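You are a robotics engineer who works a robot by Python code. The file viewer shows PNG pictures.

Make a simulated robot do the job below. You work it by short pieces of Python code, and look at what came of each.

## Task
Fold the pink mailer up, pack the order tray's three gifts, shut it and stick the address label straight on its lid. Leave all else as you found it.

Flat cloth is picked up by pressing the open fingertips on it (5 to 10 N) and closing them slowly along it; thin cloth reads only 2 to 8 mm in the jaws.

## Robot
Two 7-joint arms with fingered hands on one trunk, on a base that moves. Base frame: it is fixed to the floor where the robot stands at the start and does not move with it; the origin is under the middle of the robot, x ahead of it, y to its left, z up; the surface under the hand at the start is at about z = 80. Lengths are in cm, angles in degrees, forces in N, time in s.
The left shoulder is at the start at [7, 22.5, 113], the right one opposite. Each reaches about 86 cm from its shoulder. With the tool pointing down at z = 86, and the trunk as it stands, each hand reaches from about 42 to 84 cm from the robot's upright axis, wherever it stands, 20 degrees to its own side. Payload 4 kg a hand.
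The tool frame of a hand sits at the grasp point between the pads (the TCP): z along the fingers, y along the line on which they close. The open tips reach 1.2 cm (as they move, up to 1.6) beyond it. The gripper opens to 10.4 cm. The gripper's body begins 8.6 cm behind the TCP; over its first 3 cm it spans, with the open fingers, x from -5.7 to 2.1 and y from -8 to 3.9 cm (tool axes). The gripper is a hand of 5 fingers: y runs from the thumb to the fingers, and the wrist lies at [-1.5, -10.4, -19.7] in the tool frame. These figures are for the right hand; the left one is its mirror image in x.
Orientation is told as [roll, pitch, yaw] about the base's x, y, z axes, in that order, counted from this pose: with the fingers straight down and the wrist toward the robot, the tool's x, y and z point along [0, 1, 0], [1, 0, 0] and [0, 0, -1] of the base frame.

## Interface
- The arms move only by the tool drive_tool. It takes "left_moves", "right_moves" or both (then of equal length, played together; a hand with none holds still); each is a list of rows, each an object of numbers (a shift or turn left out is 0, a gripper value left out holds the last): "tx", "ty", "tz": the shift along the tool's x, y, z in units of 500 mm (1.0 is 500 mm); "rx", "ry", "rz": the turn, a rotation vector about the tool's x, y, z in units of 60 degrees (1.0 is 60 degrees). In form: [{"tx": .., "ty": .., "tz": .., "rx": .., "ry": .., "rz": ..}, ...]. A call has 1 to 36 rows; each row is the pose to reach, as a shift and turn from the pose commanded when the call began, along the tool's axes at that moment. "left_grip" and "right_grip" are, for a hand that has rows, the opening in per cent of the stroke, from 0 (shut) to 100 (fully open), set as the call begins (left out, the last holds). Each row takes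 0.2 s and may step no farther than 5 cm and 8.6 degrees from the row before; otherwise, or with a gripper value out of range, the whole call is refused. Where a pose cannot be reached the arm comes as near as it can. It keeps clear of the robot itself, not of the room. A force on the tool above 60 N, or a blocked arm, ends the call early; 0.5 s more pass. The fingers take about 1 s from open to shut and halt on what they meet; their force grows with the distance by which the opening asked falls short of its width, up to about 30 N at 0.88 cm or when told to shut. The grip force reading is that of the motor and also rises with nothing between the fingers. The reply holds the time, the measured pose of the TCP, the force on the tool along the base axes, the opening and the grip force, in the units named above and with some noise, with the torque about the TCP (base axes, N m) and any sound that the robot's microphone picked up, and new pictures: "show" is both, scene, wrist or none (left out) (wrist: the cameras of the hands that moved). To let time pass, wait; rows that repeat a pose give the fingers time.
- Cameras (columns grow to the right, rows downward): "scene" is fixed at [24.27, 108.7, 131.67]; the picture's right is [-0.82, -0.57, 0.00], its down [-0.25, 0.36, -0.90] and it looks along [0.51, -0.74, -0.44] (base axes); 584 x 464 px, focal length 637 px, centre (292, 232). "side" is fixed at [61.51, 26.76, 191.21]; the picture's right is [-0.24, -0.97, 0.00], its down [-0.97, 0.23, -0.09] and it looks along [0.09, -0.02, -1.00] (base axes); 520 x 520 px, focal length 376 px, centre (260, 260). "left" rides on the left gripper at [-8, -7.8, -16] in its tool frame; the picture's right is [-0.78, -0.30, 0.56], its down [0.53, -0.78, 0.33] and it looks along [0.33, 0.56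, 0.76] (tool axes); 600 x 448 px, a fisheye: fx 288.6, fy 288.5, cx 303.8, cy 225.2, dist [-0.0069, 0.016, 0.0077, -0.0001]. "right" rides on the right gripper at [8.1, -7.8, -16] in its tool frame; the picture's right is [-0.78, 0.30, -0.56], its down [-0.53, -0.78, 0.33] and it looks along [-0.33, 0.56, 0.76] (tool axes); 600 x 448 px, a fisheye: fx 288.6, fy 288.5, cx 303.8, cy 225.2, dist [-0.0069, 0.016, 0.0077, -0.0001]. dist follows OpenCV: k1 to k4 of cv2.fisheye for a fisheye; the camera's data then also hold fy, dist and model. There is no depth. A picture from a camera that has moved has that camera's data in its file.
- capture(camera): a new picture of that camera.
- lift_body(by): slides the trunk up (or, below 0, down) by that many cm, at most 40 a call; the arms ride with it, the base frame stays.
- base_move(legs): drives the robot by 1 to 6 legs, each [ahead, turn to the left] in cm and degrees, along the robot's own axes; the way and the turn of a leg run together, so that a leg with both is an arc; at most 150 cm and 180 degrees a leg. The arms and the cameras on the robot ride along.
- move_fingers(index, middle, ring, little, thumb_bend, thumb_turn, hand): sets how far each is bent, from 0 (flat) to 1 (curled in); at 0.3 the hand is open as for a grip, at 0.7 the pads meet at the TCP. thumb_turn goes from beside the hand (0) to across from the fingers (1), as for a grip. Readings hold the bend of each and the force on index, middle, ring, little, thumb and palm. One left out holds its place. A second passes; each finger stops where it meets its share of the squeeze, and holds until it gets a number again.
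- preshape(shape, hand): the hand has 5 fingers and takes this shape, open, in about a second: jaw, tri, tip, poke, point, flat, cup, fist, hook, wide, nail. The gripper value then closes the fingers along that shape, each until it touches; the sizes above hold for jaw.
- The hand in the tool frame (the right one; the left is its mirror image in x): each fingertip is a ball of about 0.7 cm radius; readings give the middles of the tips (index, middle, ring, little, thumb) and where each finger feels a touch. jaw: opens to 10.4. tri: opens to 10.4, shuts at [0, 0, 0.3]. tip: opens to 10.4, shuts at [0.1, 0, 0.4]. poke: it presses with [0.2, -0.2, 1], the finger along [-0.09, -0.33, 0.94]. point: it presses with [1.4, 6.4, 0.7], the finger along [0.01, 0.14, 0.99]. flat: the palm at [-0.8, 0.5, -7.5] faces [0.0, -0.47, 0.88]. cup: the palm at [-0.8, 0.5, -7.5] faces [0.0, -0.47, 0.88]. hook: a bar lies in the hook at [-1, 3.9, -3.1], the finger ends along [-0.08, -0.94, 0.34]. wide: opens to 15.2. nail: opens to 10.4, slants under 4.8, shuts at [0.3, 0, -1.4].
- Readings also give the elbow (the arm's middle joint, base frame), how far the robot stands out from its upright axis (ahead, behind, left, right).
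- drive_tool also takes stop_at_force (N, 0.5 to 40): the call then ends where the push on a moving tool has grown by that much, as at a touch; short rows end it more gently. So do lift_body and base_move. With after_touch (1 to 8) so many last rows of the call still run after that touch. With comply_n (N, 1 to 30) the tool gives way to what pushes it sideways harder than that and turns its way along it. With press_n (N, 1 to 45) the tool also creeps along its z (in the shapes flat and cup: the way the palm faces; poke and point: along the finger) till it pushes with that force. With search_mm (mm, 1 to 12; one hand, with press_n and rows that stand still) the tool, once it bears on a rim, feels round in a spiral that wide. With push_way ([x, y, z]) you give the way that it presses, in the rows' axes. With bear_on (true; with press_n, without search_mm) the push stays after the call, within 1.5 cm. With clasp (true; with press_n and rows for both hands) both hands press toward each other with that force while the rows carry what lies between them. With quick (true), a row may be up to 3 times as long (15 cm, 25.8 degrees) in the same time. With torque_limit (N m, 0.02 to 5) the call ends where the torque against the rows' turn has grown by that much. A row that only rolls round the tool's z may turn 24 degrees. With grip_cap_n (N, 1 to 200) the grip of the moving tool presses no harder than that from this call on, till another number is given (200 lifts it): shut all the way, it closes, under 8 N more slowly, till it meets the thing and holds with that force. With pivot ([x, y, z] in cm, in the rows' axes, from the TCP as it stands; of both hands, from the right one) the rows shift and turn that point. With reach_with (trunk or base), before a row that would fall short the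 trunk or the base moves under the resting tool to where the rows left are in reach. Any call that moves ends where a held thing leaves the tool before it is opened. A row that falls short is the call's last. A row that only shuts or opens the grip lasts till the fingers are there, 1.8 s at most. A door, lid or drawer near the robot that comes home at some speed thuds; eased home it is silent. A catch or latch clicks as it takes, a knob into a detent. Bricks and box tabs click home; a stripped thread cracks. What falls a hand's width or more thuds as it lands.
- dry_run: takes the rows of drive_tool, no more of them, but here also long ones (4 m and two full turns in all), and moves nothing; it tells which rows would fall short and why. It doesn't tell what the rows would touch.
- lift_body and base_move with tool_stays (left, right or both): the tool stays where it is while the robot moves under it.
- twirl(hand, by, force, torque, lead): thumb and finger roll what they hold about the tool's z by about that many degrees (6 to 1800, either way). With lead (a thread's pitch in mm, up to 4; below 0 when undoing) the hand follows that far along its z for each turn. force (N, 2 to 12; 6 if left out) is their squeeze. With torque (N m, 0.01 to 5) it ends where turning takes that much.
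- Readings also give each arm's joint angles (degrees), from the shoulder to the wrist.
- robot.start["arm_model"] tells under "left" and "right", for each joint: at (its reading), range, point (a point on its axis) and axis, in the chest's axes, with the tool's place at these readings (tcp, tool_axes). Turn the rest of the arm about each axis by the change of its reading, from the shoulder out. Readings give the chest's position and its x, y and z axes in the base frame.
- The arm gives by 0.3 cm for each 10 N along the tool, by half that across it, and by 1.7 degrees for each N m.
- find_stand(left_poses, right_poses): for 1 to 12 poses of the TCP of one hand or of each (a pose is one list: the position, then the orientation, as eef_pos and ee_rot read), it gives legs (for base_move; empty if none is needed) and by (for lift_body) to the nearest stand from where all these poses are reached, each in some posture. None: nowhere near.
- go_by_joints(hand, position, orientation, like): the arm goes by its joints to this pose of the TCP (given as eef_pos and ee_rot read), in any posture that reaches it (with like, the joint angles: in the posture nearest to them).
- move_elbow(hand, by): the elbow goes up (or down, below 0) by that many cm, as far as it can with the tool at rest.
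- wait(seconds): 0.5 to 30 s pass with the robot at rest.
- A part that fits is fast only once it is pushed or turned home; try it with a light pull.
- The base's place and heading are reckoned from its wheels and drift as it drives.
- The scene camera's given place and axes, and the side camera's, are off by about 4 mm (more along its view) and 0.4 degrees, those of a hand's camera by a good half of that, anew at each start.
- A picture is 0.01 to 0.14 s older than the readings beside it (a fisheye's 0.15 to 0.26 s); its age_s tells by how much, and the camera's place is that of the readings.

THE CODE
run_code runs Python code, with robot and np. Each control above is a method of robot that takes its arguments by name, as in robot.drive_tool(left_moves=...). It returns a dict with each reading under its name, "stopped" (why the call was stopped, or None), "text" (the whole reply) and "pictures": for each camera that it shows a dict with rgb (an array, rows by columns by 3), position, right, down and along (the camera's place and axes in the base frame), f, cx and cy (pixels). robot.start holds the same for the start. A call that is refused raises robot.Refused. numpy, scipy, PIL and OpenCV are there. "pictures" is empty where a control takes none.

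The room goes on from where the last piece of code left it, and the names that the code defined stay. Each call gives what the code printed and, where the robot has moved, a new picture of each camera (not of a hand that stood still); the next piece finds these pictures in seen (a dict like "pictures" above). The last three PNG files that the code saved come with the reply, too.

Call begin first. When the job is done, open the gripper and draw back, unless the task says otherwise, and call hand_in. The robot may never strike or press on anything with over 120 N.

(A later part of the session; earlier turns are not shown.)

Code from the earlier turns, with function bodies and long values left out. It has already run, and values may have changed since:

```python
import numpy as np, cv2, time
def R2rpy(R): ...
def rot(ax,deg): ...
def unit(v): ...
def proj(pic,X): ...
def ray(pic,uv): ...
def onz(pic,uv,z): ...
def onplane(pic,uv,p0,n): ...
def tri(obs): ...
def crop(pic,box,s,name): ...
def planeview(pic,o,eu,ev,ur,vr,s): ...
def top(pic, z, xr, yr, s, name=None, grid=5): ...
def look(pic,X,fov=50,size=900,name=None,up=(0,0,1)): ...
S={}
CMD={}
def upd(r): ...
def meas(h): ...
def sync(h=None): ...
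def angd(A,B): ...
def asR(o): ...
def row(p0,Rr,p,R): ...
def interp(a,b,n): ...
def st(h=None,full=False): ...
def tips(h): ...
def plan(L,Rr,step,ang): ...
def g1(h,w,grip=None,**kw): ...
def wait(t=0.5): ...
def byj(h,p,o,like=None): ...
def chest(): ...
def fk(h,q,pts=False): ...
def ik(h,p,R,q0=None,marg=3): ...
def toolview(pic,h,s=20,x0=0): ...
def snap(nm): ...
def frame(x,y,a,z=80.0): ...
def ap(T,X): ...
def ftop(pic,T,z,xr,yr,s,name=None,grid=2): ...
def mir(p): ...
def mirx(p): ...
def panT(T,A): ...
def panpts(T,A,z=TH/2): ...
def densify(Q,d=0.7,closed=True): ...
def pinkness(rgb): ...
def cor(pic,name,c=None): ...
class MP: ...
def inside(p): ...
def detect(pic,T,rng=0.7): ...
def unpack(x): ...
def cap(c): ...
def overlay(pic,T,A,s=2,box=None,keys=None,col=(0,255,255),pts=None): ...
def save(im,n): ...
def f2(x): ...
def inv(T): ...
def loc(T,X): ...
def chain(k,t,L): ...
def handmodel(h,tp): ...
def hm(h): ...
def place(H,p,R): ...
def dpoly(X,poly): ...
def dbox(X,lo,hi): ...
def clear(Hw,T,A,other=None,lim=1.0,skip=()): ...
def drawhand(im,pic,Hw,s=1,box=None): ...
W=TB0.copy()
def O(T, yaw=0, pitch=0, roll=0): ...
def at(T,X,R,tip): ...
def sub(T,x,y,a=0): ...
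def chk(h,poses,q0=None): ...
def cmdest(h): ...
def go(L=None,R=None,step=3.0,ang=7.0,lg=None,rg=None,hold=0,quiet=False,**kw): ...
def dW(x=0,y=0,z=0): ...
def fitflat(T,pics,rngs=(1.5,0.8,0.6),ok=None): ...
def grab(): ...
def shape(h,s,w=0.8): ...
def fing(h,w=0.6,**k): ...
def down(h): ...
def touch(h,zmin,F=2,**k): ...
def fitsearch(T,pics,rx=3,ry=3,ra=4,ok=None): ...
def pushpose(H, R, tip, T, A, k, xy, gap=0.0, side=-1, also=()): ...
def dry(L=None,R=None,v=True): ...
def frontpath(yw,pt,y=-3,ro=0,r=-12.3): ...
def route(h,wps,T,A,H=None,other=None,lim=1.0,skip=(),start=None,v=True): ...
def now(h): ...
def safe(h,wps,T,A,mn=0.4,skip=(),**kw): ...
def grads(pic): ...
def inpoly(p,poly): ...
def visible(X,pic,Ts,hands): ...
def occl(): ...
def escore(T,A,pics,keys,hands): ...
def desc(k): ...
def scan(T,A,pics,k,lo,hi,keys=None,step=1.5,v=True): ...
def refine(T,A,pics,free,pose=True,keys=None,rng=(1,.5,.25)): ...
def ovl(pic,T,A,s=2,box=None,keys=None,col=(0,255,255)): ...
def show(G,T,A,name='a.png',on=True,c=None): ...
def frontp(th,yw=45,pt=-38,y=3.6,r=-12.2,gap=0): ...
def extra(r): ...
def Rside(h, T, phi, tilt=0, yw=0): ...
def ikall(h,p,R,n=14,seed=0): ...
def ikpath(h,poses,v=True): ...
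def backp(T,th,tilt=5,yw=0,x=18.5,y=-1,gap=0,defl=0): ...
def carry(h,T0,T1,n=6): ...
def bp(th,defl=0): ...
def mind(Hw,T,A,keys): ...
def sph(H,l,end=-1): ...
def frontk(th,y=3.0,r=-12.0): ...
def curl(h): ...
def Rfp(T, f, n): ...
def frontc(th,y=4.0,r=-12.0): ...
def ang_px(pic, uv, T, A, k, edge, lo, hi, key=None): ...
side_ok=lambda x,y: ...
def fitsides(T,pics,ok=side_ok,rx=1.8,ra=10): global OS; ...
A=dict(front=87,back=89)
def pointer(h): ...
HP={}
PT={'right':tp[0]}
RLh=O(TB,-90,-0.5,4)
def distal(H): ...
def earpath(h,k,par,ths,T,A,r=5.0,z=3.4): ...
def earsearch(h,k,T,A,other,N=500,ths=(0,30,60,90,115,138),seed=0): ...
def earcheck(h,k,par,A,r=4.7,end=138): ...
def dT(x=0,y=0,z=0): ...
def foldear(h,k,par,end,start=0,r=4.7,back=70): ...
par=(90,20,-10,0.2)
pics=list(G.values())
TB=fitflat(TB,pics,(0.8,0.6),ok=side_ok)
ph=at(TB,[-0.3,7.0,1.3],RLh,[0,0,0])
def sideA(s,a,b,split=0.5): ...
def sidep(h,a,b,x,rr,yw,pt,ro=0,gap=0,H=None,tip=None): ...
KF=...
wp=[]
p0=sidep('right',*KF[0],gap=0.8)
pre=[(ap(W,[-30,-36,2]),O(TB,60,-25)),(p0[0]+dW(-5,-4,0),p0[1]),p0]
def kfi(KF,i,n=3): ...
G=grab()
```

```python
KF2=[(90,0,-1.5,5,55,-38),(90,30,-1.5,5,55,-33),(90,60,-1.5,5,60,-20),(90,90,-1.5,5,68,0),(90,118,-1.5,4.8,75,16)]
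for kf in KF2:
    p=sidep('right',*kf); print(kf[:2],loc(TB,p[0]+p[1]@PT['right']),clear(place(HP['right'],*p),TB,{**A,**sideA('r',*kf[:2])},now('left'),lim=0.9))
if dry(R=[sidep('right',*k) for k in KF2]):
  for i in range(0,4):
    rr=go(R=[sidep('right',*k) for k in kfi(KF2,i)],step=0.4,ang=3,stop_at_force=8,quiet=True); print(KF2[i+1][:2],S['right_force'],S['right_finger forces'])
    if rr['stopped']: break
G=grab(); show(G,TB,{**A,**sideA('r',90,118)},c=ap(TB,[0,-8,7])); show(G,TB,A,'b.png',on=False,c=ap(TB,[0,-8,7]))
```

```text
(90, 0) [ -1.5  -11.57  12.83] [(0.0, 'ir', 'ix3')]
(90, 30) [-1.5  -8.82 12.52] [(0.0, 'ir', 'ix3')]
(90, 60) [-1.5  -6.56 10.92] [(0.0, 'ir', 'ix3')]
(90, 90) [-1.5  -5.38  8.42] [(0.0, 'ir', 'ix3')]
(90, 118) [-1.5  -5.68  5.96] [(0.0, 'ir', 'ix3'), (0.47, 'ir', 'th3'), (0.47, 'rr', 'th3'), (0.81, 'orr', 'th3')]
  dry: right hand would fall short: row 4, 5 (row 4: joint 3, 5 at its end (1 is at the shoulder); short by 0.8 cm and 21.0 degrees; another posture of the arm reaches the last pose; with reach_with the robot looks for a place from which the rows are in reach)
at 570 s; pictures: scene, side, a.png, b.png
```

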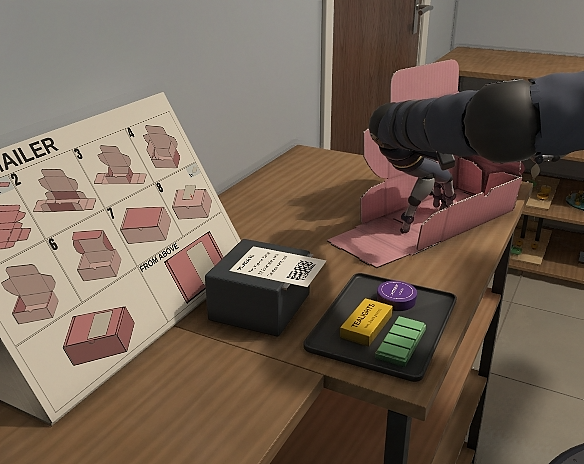

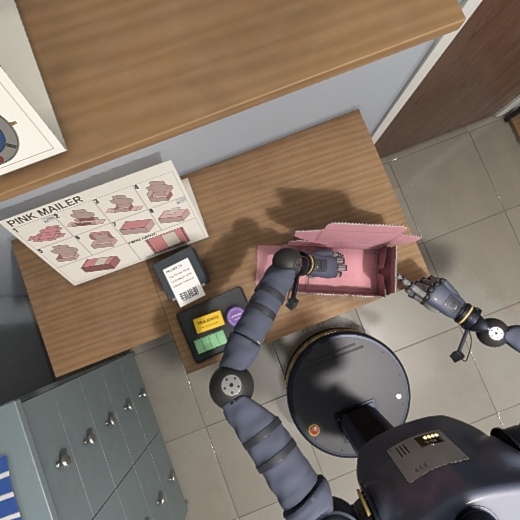

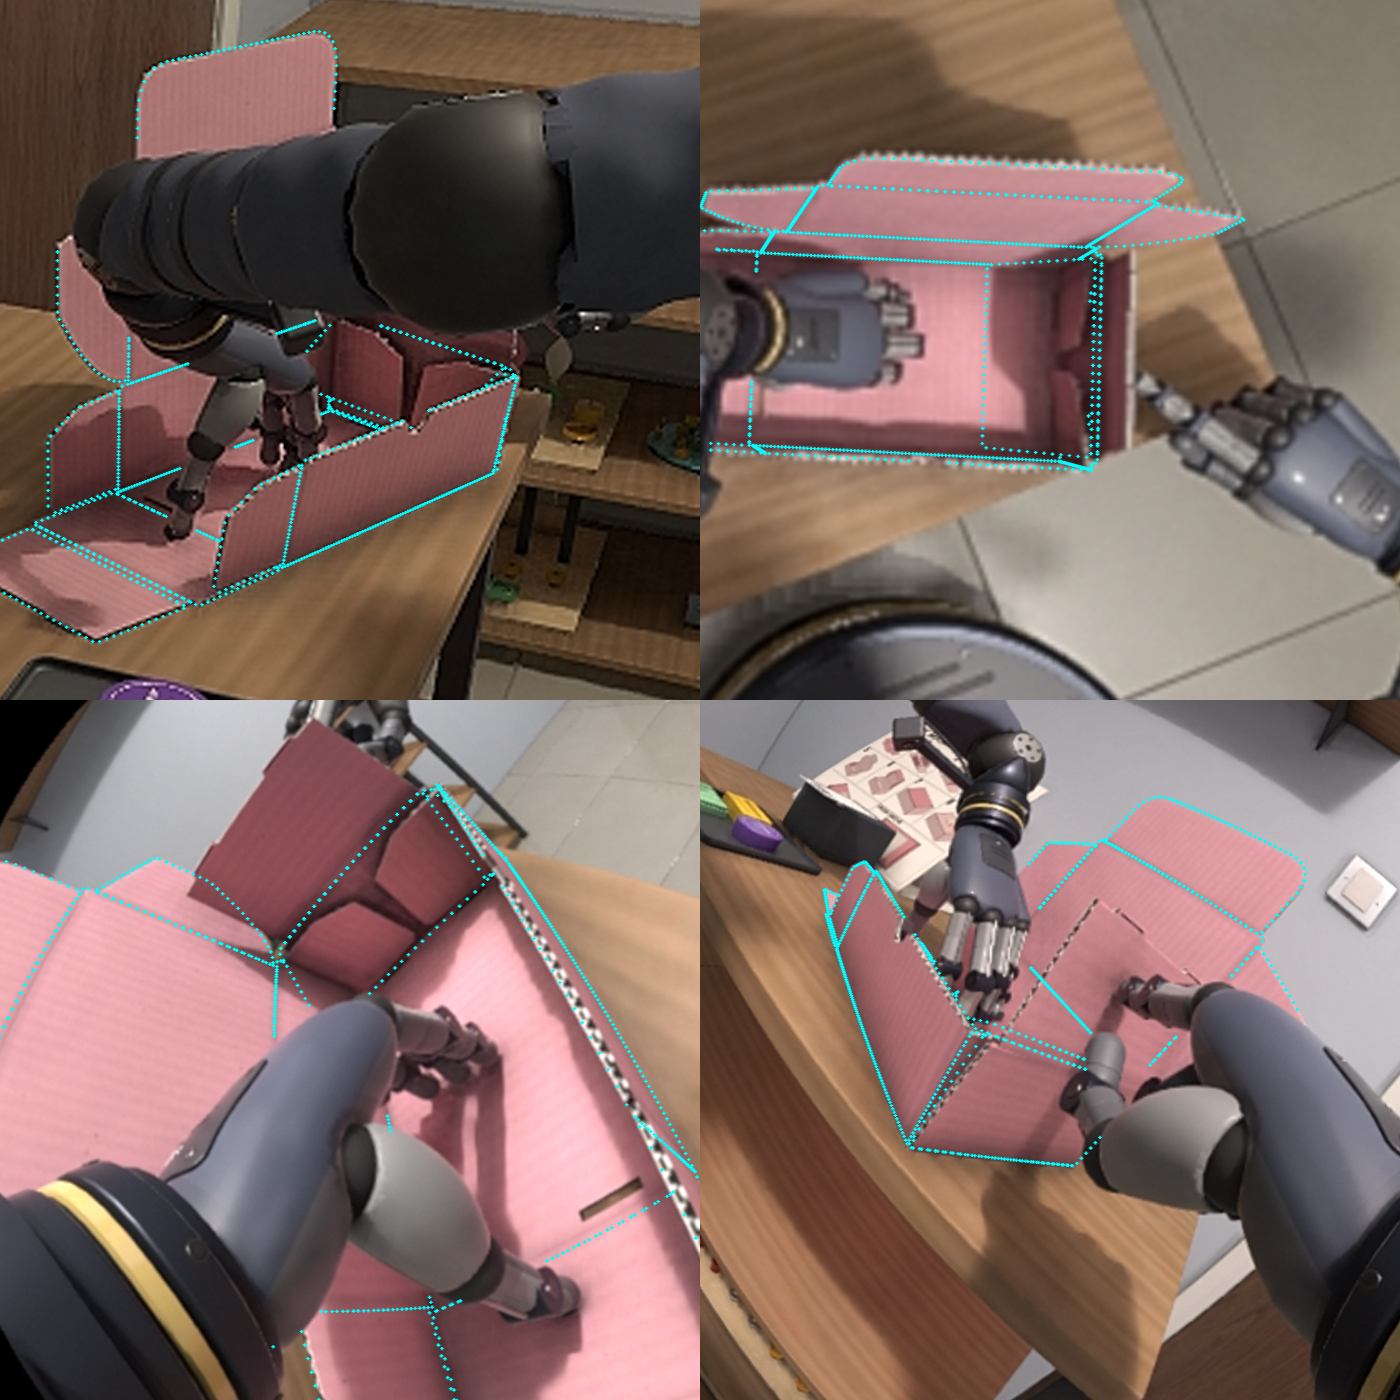

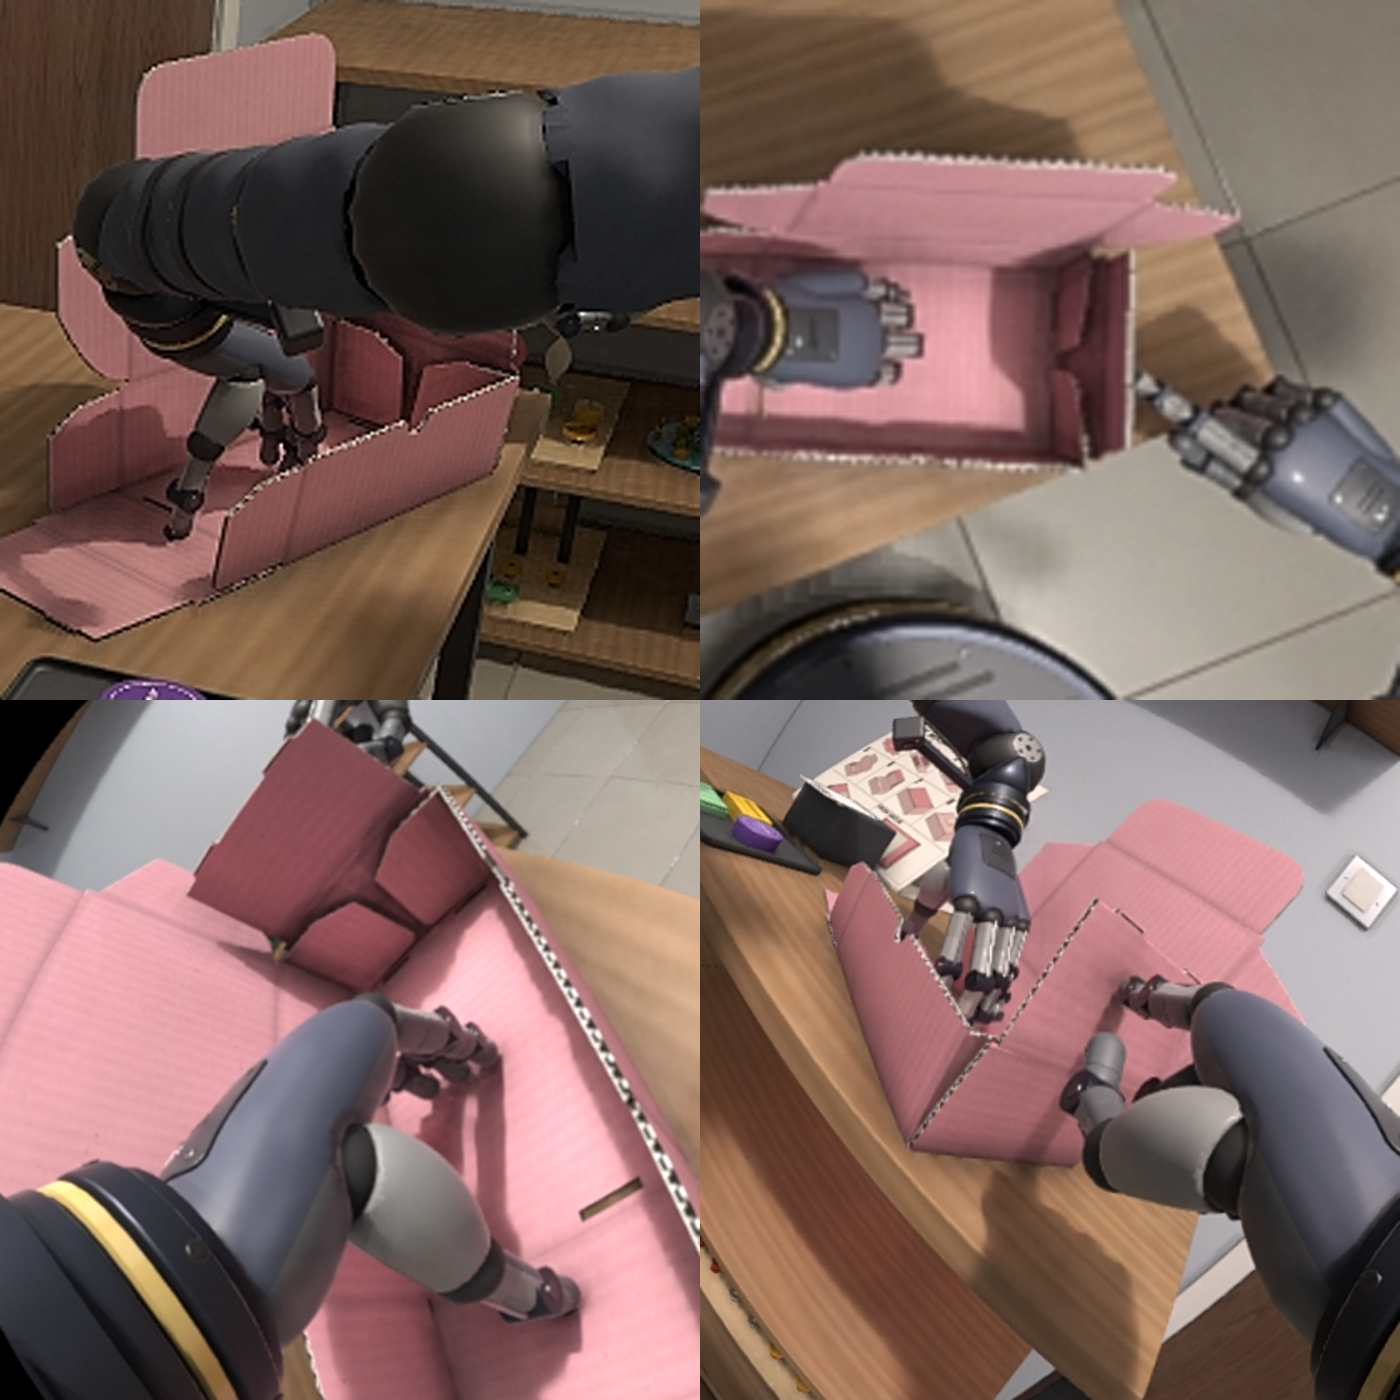

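```python
st('right',True); print(S['chest position'])
wp=[sidep('right',*k) for k in KF2]
ikpath('right',wp+[at(TB,[0,-10.5,3.5],O(TB,90),[0,0,0])])
q=chk('right',wp)
```

```text
R p [ 53.73 -13.09  86.35] rpy [  0.2 -38.1  38.4] F [-0.4 -0.4 -0.2] w 4.07 ff [0.6, 0.0, 0.0, 0.1, 0.1, 0.0] j [-18  72 -27 134 132  21 -81]
  tips [[57.87, -8.74, 92.4], [51.16, -16.47, 90.36], [51.71, -18.0, 90.64], [52.18, -19.1, 90.94], [53.26, -11.31, 90.4]] bend [0.11, 1.0, 1.0, 1.0, 0.98, 0.87] T [0.02, 0.03, -0.04] elbow [23.31, -51.69, 105.91]
[10.72, 0.66, 116.68]
   r True 7 [-31  51  -4 134  22 -14  17] [ 28  41 -33 110  67 -74 -26] elb [-60. -43.  18.] [-38. -38.  15.]
   r True 7 [ -8  77 -40 134 -54 -25 107] [ 51  55 -66 110  78 -54 -18] elb [-51. -49.  28.] [-35. -43.  24.]
   r True 7 [ 24  81 -75 134 -59 -32 116] [ 69  57 -88 110  83 -43 -16] elb [-48. -50.  30.] [-33. -44.  30.]
   r True 3 [-25   5  18 134  64 -54 -49] [ 18  21 -11 110  53 -95 -37] elb [-63. -21.   6.] [-40. -29.   8.]
   r [-17.5 -14.7   6.3] [-18  73 -27 134 132  21 -81] 0.0 0.0 elb [-53. -49.  26.] wr [-34. -26.  15.]
   r [-16.9 -12.4   6.6] [   1   72  -43  137  157   28 -102] 0.0 0.0 elb [-50. -48.  25.] wr [-33. -24.  17.]
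   r [-16.5 -11.5   6.6] [ 102   66 -144  136  161   34  -79] 0.28 1.0 elb [-37. -47.  38.] wr [-29. -23.  21.]
   r [-15.9 -11.8   7. ] [ 103   60 -144  123  161   14  -76] 4.42 15.6 elb [-34. -46.  39.] wr [-23. -24.  19.]
   r [-15.2 -12.8   7. ] [ 120   42 -144  121   84  -32   23] 0.0 0.0 elb [-29. -39.  48.] wr [-17. -17.  29.]
at 570 s; pictures: none, as the robot has not moved
```

```python
go(R=[sidep('right',a,0,-1.5,5,55,-38) for a in (80,70,60,50)],step=0.7,quiet=True)
go(R=(ap(W,[-24,-44,10]),O(TB,65,-15)))
G=grab(); pics=list(G.values()); a_=scan(TB,A,pics,'orr',45,80,step=1); A['orr']=a_
p,R=CMD['right']; res=ikall('right',p,R); print([(round(m),q.round()) for m,q in res])
q,e,ea=ik('right',p,R,[10,70,-45,105,60,-35,10]); print(q,e,ea)
byj('right',p,R,like=q)
print(dry(R=[sidep('right',55,0,-1.5,5,55,-38),sidep('right',75,0,-1.5,5,55,-38)]+wp))
```

```text
R p [ 51.29 -43.4   89.91] rpy [ -0.2 -15.   48.5] F [-0.4  0.   0. ] w 4.07 ff [0.0, 0.0, 0.0, 0.0, 0.0, 0.1] j [-48  54  54 104 113 -67 -63]
  scan orr [(61.0, 227), (57.0, 204), (55.0, 204)] med 170
[(35, array([ 55., 112., -88., 104., -16.,  41.,  82.])), (31, array([ 104.,  116., -116.,  104.,  131.,  -52.,  -74.])), (27, array([ -0., 120., -58., 104.,  32.,  44.,  43.])), (22, array([-19.,  40.,  53., 104.,  92., -93., -57.])), (7, array([   9.,  117.,  -62.,  104., -157.,  -42., -130.])), (3, array([ 99.,  21., 114., 104., 102., 112.,  16.]))]
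[ -1.82 120.44 -57.86 104.29  33.1   44.83  42.15] 0.0008814090399284724 0.0023122258488709043
R p [ 51.31 -43.37  89.9 ] rpy [ -0.1 -15.2  48.7] F [-0.4 -0.1  0. ] w 4.07 ff [0.0, 0.0, 0.1, 0.0, 0.0, 0.1] j [ -2 120 -58 104  33  45  42]
  dry: right hand would fall short: row 6, 7 (row 6: joint 3, 5 at its end (1 is at the shoulder); short by 0.8 cm and 21.0 degrees; another posture of the arm reaches the last pose; with reach_with the robot looks for a place from which the rows are in reach)
False
at 584 s; pictures: scene, right, side
```

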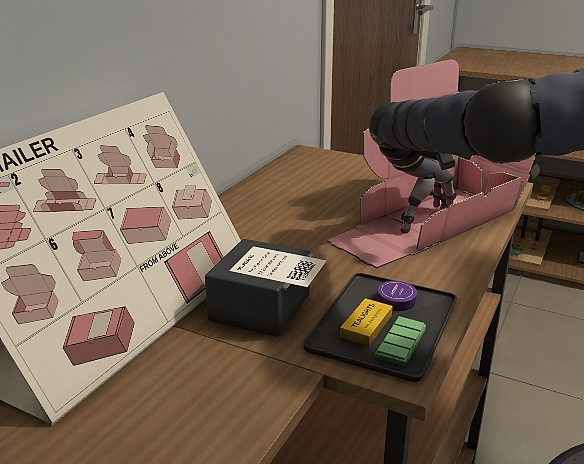

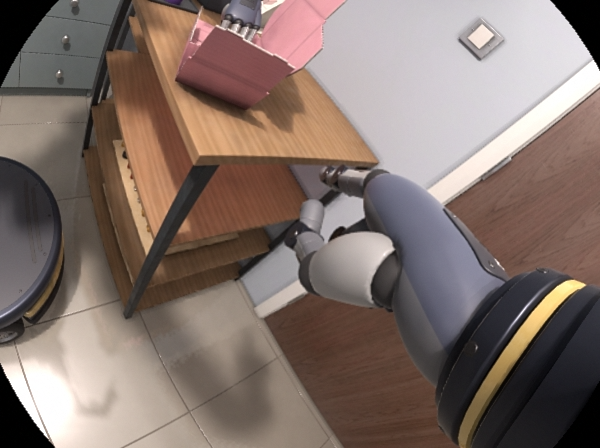

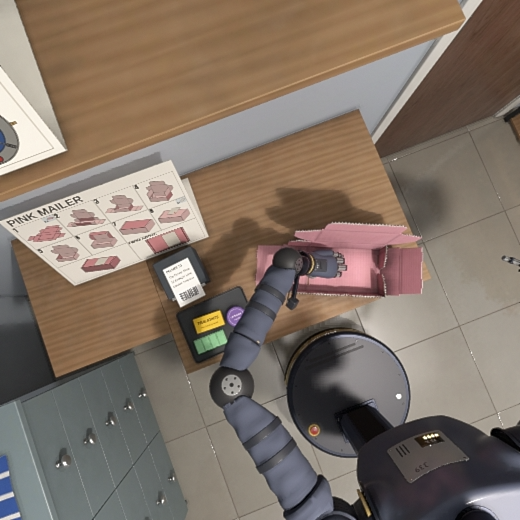

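```python
byj('right',p,R,like=[-30,45,50,104,100,-80,-58])
for pts in ((-38,-38,-33,-20,0,16),(-25,-25,-22,-12,3,16),(-15,-15,-12,-5,5,16)):
  for y0 in (55,70):
    KF2=[(52,0,-1.5,5,y0,pts[0]),(90,0,-1.5,5,y0,pts[1]),(90,30,-1.5,5,y0,pts[2]),(90,60,-1.5,5,y0+3,pts[3]),(90,90,-1.5,5,70,pts[4]),(90,118,-1.5,4.8,75,pts[5])]
    print(pts,y0); dry(R=[sidep('right',*k) for k in KF2])
```

```text
R p [ 51.31 -43.4   89.89] rpy [ -0.5 -15.1  48.5] F [-0.4  0.6 -0.5] w 4.07 ff [0.0, 0.0, 0.0, 0.1, 0.0, 0.0] j [-30  45  52 104 100 -82 -59]
(-38, -38, -33, -20, 0, 16) 55
  dry: every row is in reach
(-38, -38, -33, -20, 0, 16) 70
  dry: every row is in reach
(-25, -25, -22, -12, 3, 16) 55
  dry: every row is in reach
(-25, -25, -22, -12, 3, 16) 70
  dry: every row is in reach
(-15, -15, -12, -5, 5, 16) 55
  dry: every row is in reach
(-15, -15, -12, -5, 5, 16) 70
  dry: every row is in reach
at 590 s; pictures: scene, side
```

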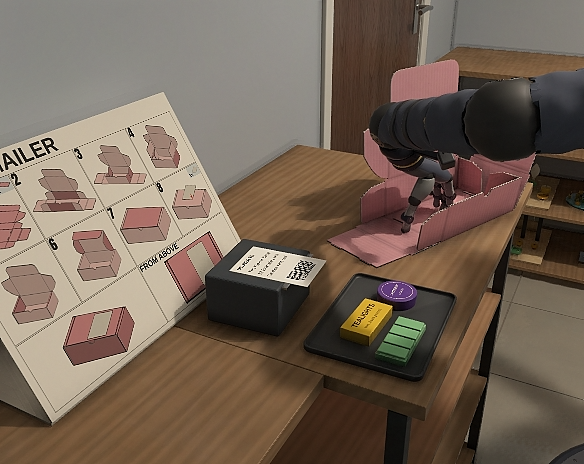

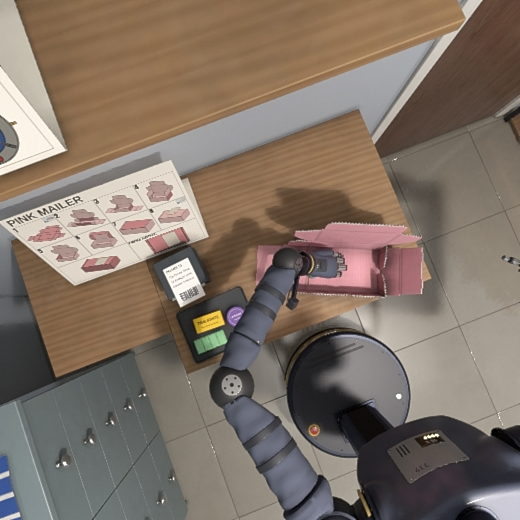

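```python
KF2=[(52,0,-1.5,5,58,-32),(90,0,-1.5,5,58,-28),(90,30,-1.5,5,58,-24),(90,60,-1.5,5,62,-14),(90,90,-1.5,5,70,2),(90,118,-1.5,4.8,75,17)]
p0=sidep('right',*KF2[0],gap=0.5)
safe('right',[(p0[0]+dT(0,-5,-1),p0[1]),p0],TB,A,mn=0.6,step=2)
if dry(R=[sidep('right',*k) for k in KF2]):
  for i in range(0,5):
    rr=go(R=[sidep('right',*k) for k in kfi(KF2,i)],step=0.45,ang=3,stop_at_force=8,quiet=True); print(KF2[i+1][:2],S['right_force'],S['right_finger forces'])
    if rr['stopped']: break
st('right')
G=grab(); show(G,TB,{**A,**sideA('r',90,118)},c=ap(TB,[0,-8,7])); crop(G['right'],(120,40,420,340),4,'b.png')
```

```text
route r {}
R p [ 51.05 -21.68  83.53] rpy [  0.6 -31.7  41.6] F [ 0.3 -0.1  0.3] w 4.07 ff [0.0, 0.1, 0.1, 0.0, 0.1, 0.0] j [-30  14  30 128  80 -60 -56]
  dry: every row is in reach
(90, 0) [-0.6, -0.6, -0.5] [0.4, 0.1, 0.0, 0.1, 0.1, 0.0]
(90, 30) [-0.1, -1.7, 0.0] [1.8, 0.0, 0.0, 0.0, 0.0, 0.0]
(90, 60) [-0.4, -1.1, 1.5] [2.0, 0.0, 0.0, 0.0, 0.0, 0.0]
(90, 90) [0.3, -2.4, 2.2] [1.7, 0.0, 0.0, 0.0, 0.1, 0.0]
(90, 118) [-0.2, 0.9, 3.0] [3.0, 0.0, 0.0, 0.0, 0.0, 0.0]
R p [ 55.91 -11.07  87.29] rpy [ 0.1 16.9 58.5] F [-0.2  0.9  3. ] w 4.17 ff [3.0, 0.0, 0.0, 0.0, 0.0, 0.0] j [  27   30  -23  120   50 -107   -7]
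at 607 s; pictures: scene, right, side, a.png, b.png
```

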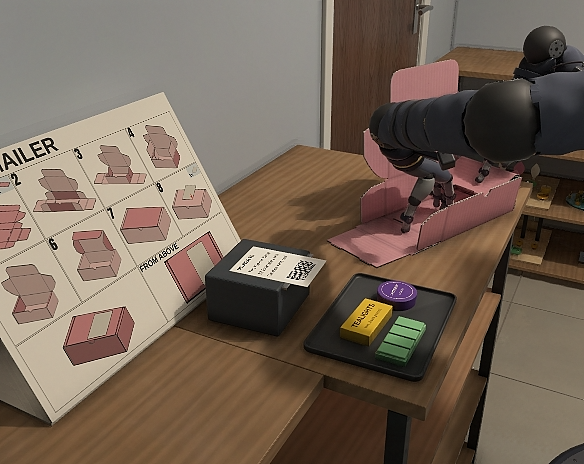

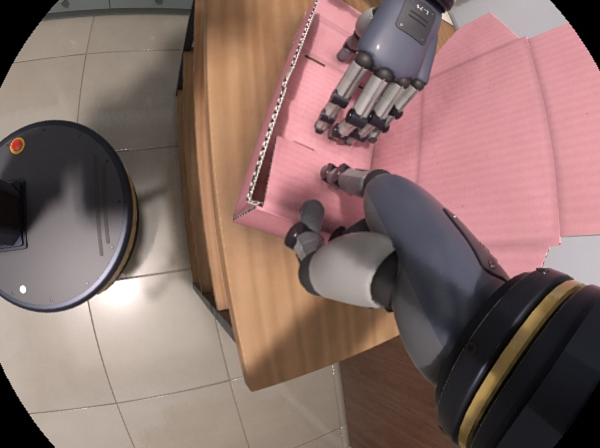

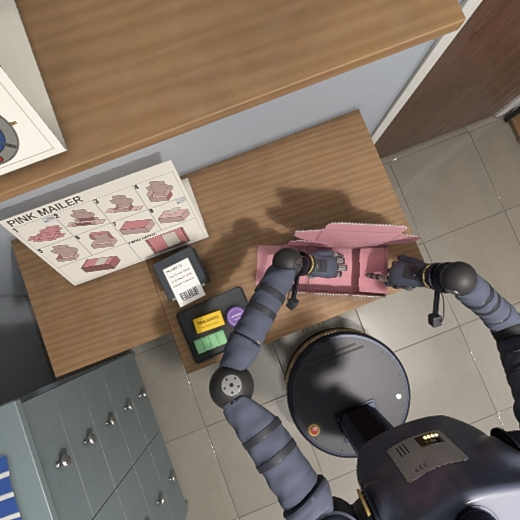

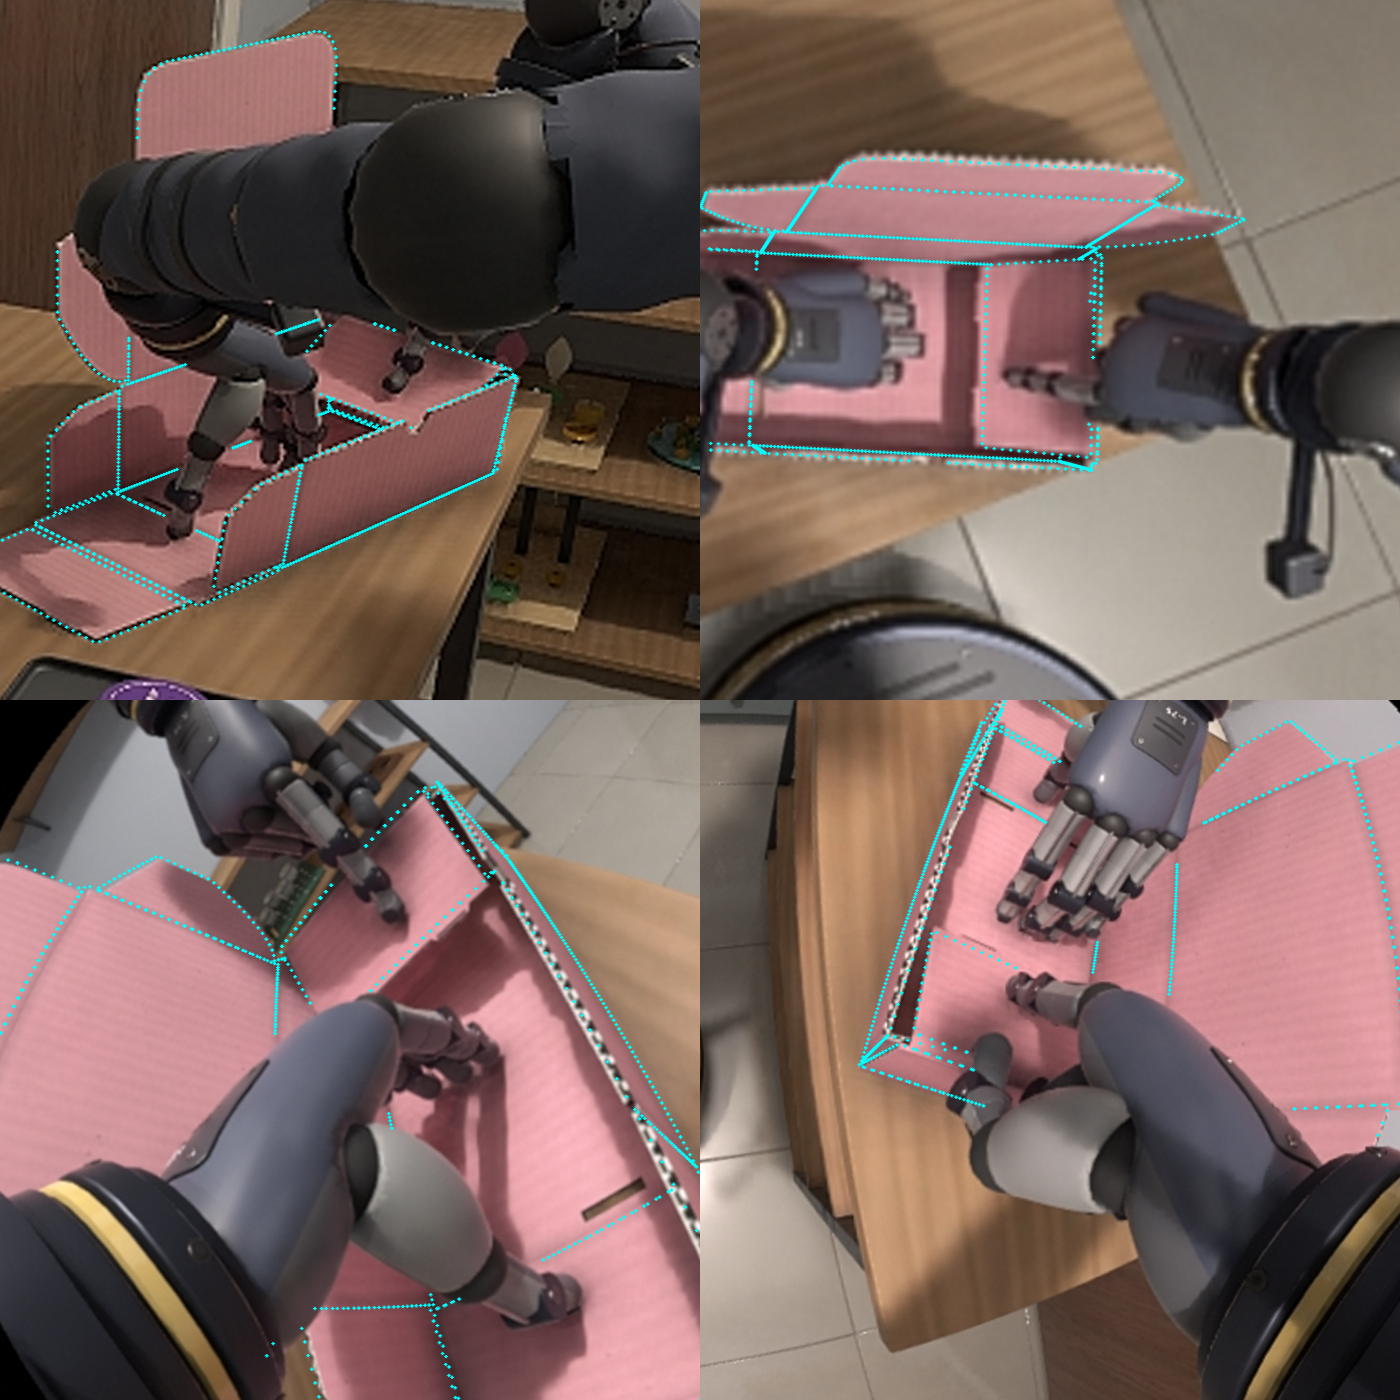

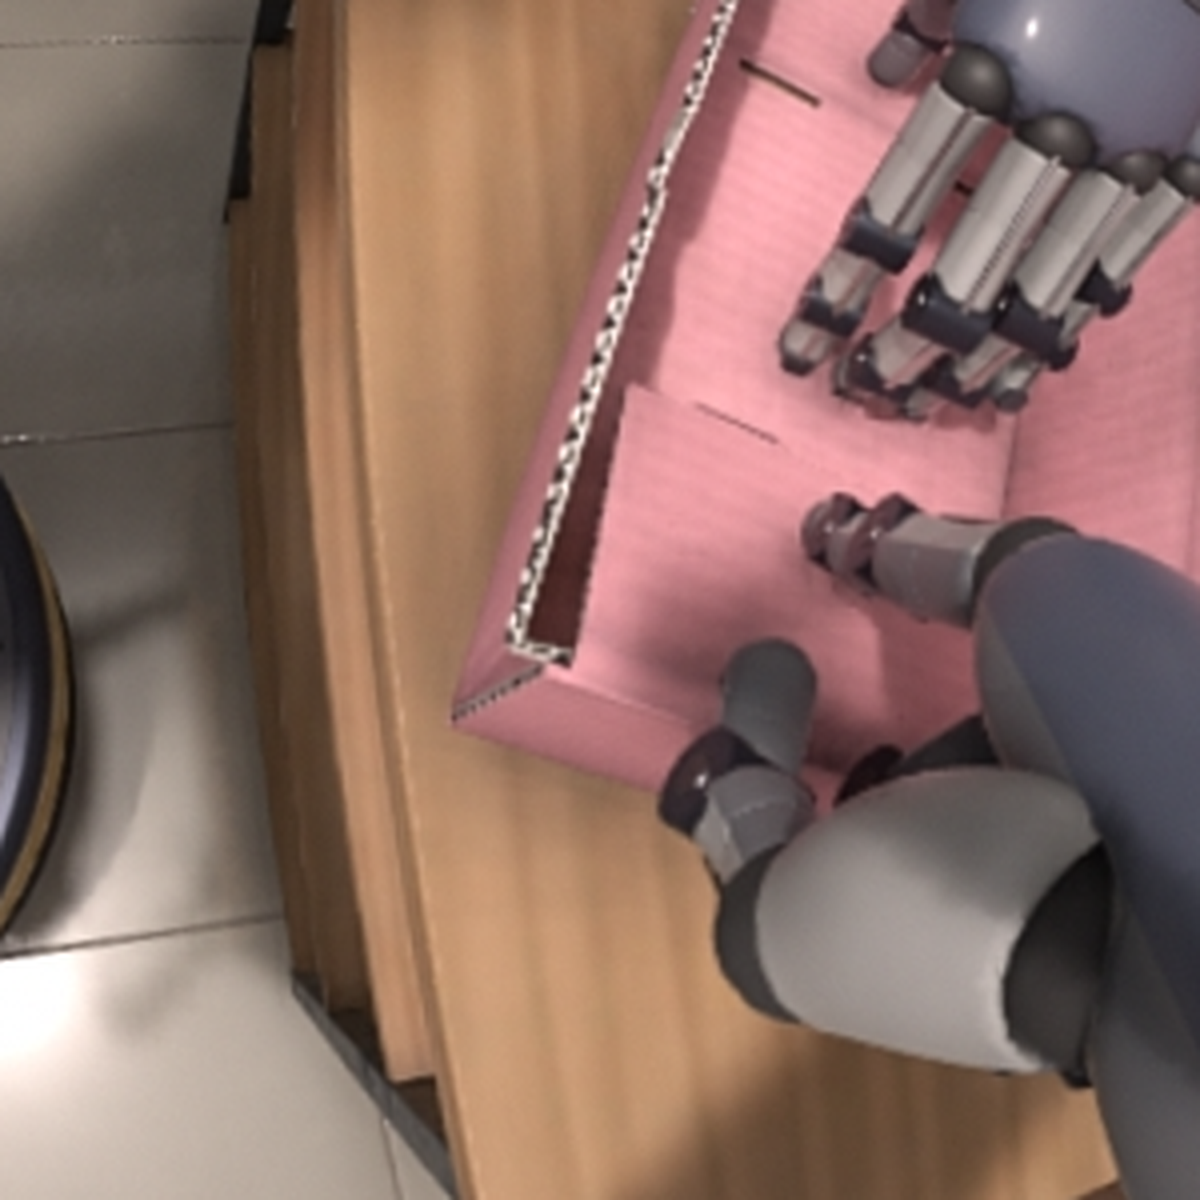

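```python
go(R=[(CMD['right'][0]+dT(0,-1.0,3),None),(CMD['right'][0]+dT(0,-3,7),None)],step=0.5,quiet=True)
print(S['right_finger forces'],loc(TB,tips('right')[0]))
go(R=[(CMD['right'][0]+dT(0,-2,4),None),(ap(TB,[-2,-26,14]),O(TB,80,-5))],step=1.0)
G=grab(); pics=list(G.values()); hands=occl(); best=[]
for a in range(52,92,2):
    for b in range(30,130,3):
        best.append((escore(TB,{**A,**sideA('r',a,b,0.8)},pics,['orr','ir'],hands),a,b))
best.sort(reverse=True); print(best[:5]); A.update(sideA('r',*best[0][1:],0.8))
show(G,TB,A,c=ap(TB,[0,-10,7]))
```

```text
[0.0, 0.0, 0.0, 0.0, 0.1, 0.0] [-1.35 -9.16 12.81]
R p [ 53.27 -22.69  93.96] rpy [-0.3 -4.9 63.6] F [-0.2 -0.3  0.5] w 4.09 ff [0.0, 0.1, 0.0, 0.0, 0.0, 0.0] j [-18  77  17 128  97 -58 -27]
[(np.float64(250.96256591272032), 68, 78), (np.float64(242.01498970729907), 70, 78), (np.float64(240.00240716005067), 66, 81), (np.float64(239.6646169770705), 68, 81), (np.float64(235.14730562250827), 66, 78)]
at 616 s; pictures: scene, right, side, a.png
```

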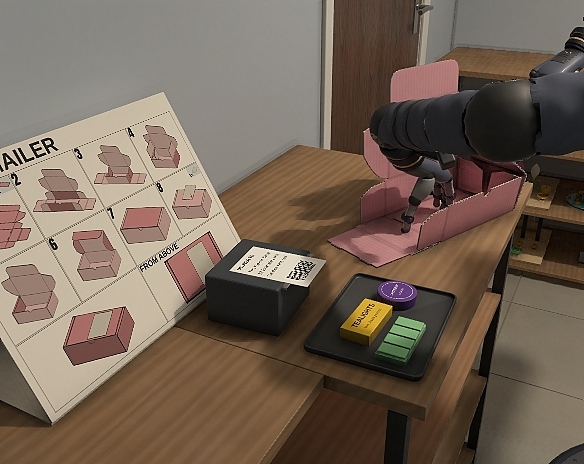

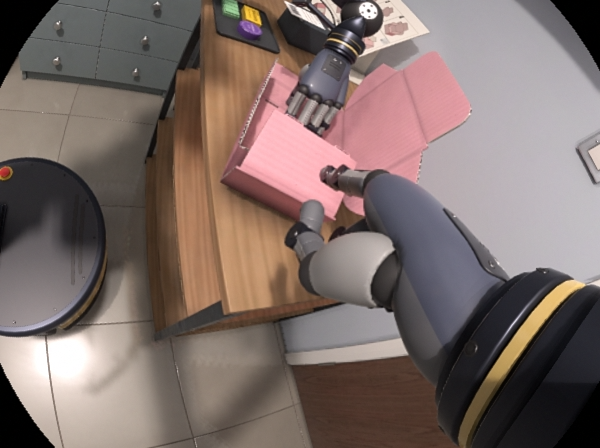

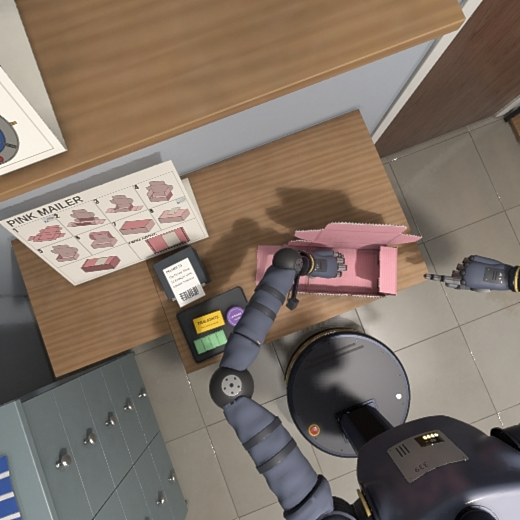

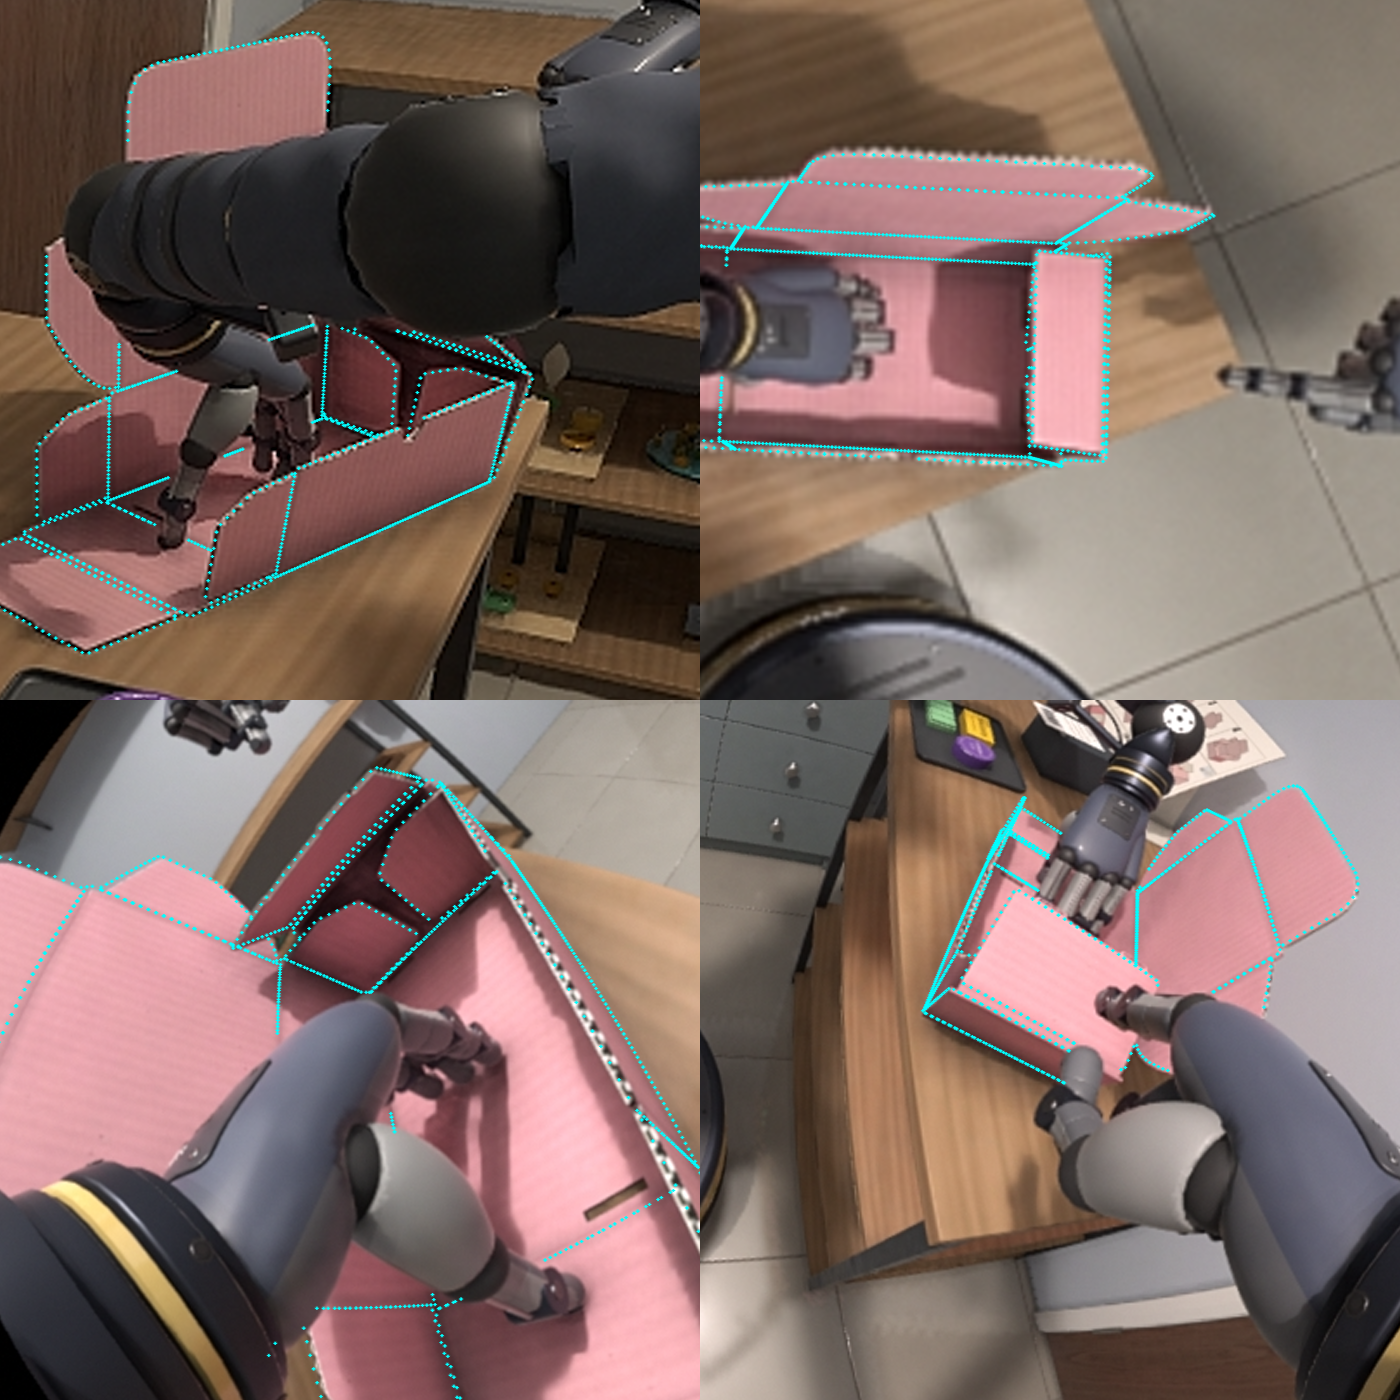

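```python
shape('right','jaw',0); go(R=(None,None),rg=62,hold=4,quiet=True); print(S['right_fingertips'],S['right_gripper_width'])
def jawtips(h,g):
    y=0.7+0.0515*g; t=np.array([[0.57,y,0.42],[-1.08,y+0.03,0.45],[-2.7,y+0.1,0.0],[-4.3,y+0.25-0.005*g,-1.2-0.005*g],[0,-y-0.06,0.3]])
    return t*[-1,1,1] if h=='left' else t
def jawp(h,thumb,fin,x=-1.5):
    sg=1 if h=='left' else -1; d=np.array(fin,float)-thumb; sep=np.linalg.norm(d); pt=-np.degrees(np.arctan2(d[1],d[0])); g=(sep-1.47)/0.103
    R=O(TB,-90*sg,pt); m=(np.array(fin)+thumb)/2
    return at(TB,[x,sg*(10.8-m[0]),m[1]],R,[0,0,0.37]),g
def jawk(al):
    a=np.radians(al); r=np.interp(al,[0,90],[4.8,4.4]); hu=np.interp(al,[0,90],[0.35,0.6])
    fin=np.array([hu+r*np.cos(a)+0.77*np.sin(a),7.3-r*np.sin(a)+0.77*np.cos(a)]); return np.array([-0.92,np.interp(al,[-12,0,30,60,90],[4.5,4.3,3.9,3.4,3.0])]),fin
steps=[]
for al in (-12,5,20,32,44,54,63,72,80,88):
    p,g=jawp('right',*jawk(al)); steps.append((al,p,g)); sp=0.8 if al<20 else 0.8-0.3*(al-20)/70
    print(al,round(g),R2rpy(p[1]).round(),clear(place(handmodel('right',jawtips('right',g)),*p),TB,{**A,**sideA('r',90,90+al,sp)},now('left'),lim=0.6)[:8])
th,fi=jawk(-12); pa=[jawp('right',th+d,fi+d)[0] for d in ([-7,2.5],[-4.5,1.6],[-2.9,1.2])]
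route('right',[(pa[0][0]+dT(0,-3,3),pa[0][1])]+pa,TB,A,lim=1.5); dry(R=[(pa[0][0]+dT(0,-3,3),pa[0][1])]+pa+[s[1] for s in steps])
```

```text
[[0.57, 4.06, 0.39], [-1.08, 4.03, 0.37], [-2.67, 3.97, -0.02], [-4.19, 4.17, -1.16], [-0.03, -3.98, 0.38]] 6.5
-12 57 [  0. -38.  73.] [(-0.24, 'ir', 'mi3'), (-0.23, 'ir', 'ix3'), (0.19, 'orr', 'th3'), (0.2, 'ir', 'ri3')]
5 54 [  0. -29.  73.] [(-0.16, 'ir', 'mi3'), (-0.15, 'ir', 'ix3'), (0.18, 'orr', 'th3'), (0.25, 'ir', 'ri3')]
20 49 [  0. -22.  73.] [(-0.08, 'ir', 'ix3'), (-0.08, 'ir', 'mi3'), (0.17, 'orr', 'th3'), (0.3, 'ir', 'ri3')]
32 43 [ -0. -16.  73.] [(-0.07, 'ir', 'ix3'), (-0.07, 'ir', 'mi3'), (0.17, 'orr', 'th3'), (0.28, 'ir', 'ri3')]
44 37 [ -0. -11.  73.] [(-0.07, 'ir', 'ix3'), (-0.06, 'ir', 'mi3'), (0.16, 'orr', 'th3'), (0.25, 'ir', 'ri3')]
54 32 [ 0. -7. 73.] [(-0.07, 'ir', 'ix3'), (-0.06, 'ir', 'mi3'), (0.16, 'orr', 'th3'), (0.22, 'ir', 'ri3')]
63 26 [-0. -4. 73.] [(-0.07, 'ir', 'ix3'), (-0.05, 'ir', 'mi3'), (0.15, 'orr', 'th3'), (0.19, 'ir', 'ri3')]
72 21 [ 0. -1. 73.] [(-0.07, 'ir', 'ix3'), (-0.05, 'ir', 'mi3'), (0.15, 'orr', 'th3'), (0.16, 'ir', 'ri3'), (0.59, 'ir', 'li3')]
80 15 [ 0.  1. 73.] [(-0.06, 'ir', 'ix3'), (-0.04, 'ir', 'mi3'), (0.12, 'ir', 'ri3'), (0.15, 'orr', 'th3'), (0.45, 'ir', 'li3'), (0.54, 'ebr', 'ri3'), (0.57, 'efr', 'mi3')]
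88 9 [ 0.  2. 73.] [(-0.05, 'ir', 'ix3'), (-0.03, 'ebr', 'ri3'), (-0.02, 'ir', 'mi3'), (0.0, 'efr', 'mi3'), (0.03, 'efr', 'ix3'), (0.09, 'ir', 'ri3'), (0.15, 'orr', 'th3'), (0.28, 'ebr', 'li3')]
  route r {'ir': (-0.6, 'ix3', 3), 'orr': (0.92, 'th3', 3), 'rr': (1.02, 'th3', 3)}
  dry: every row is in reach
at 621 s; pictures: scene, right, side
```

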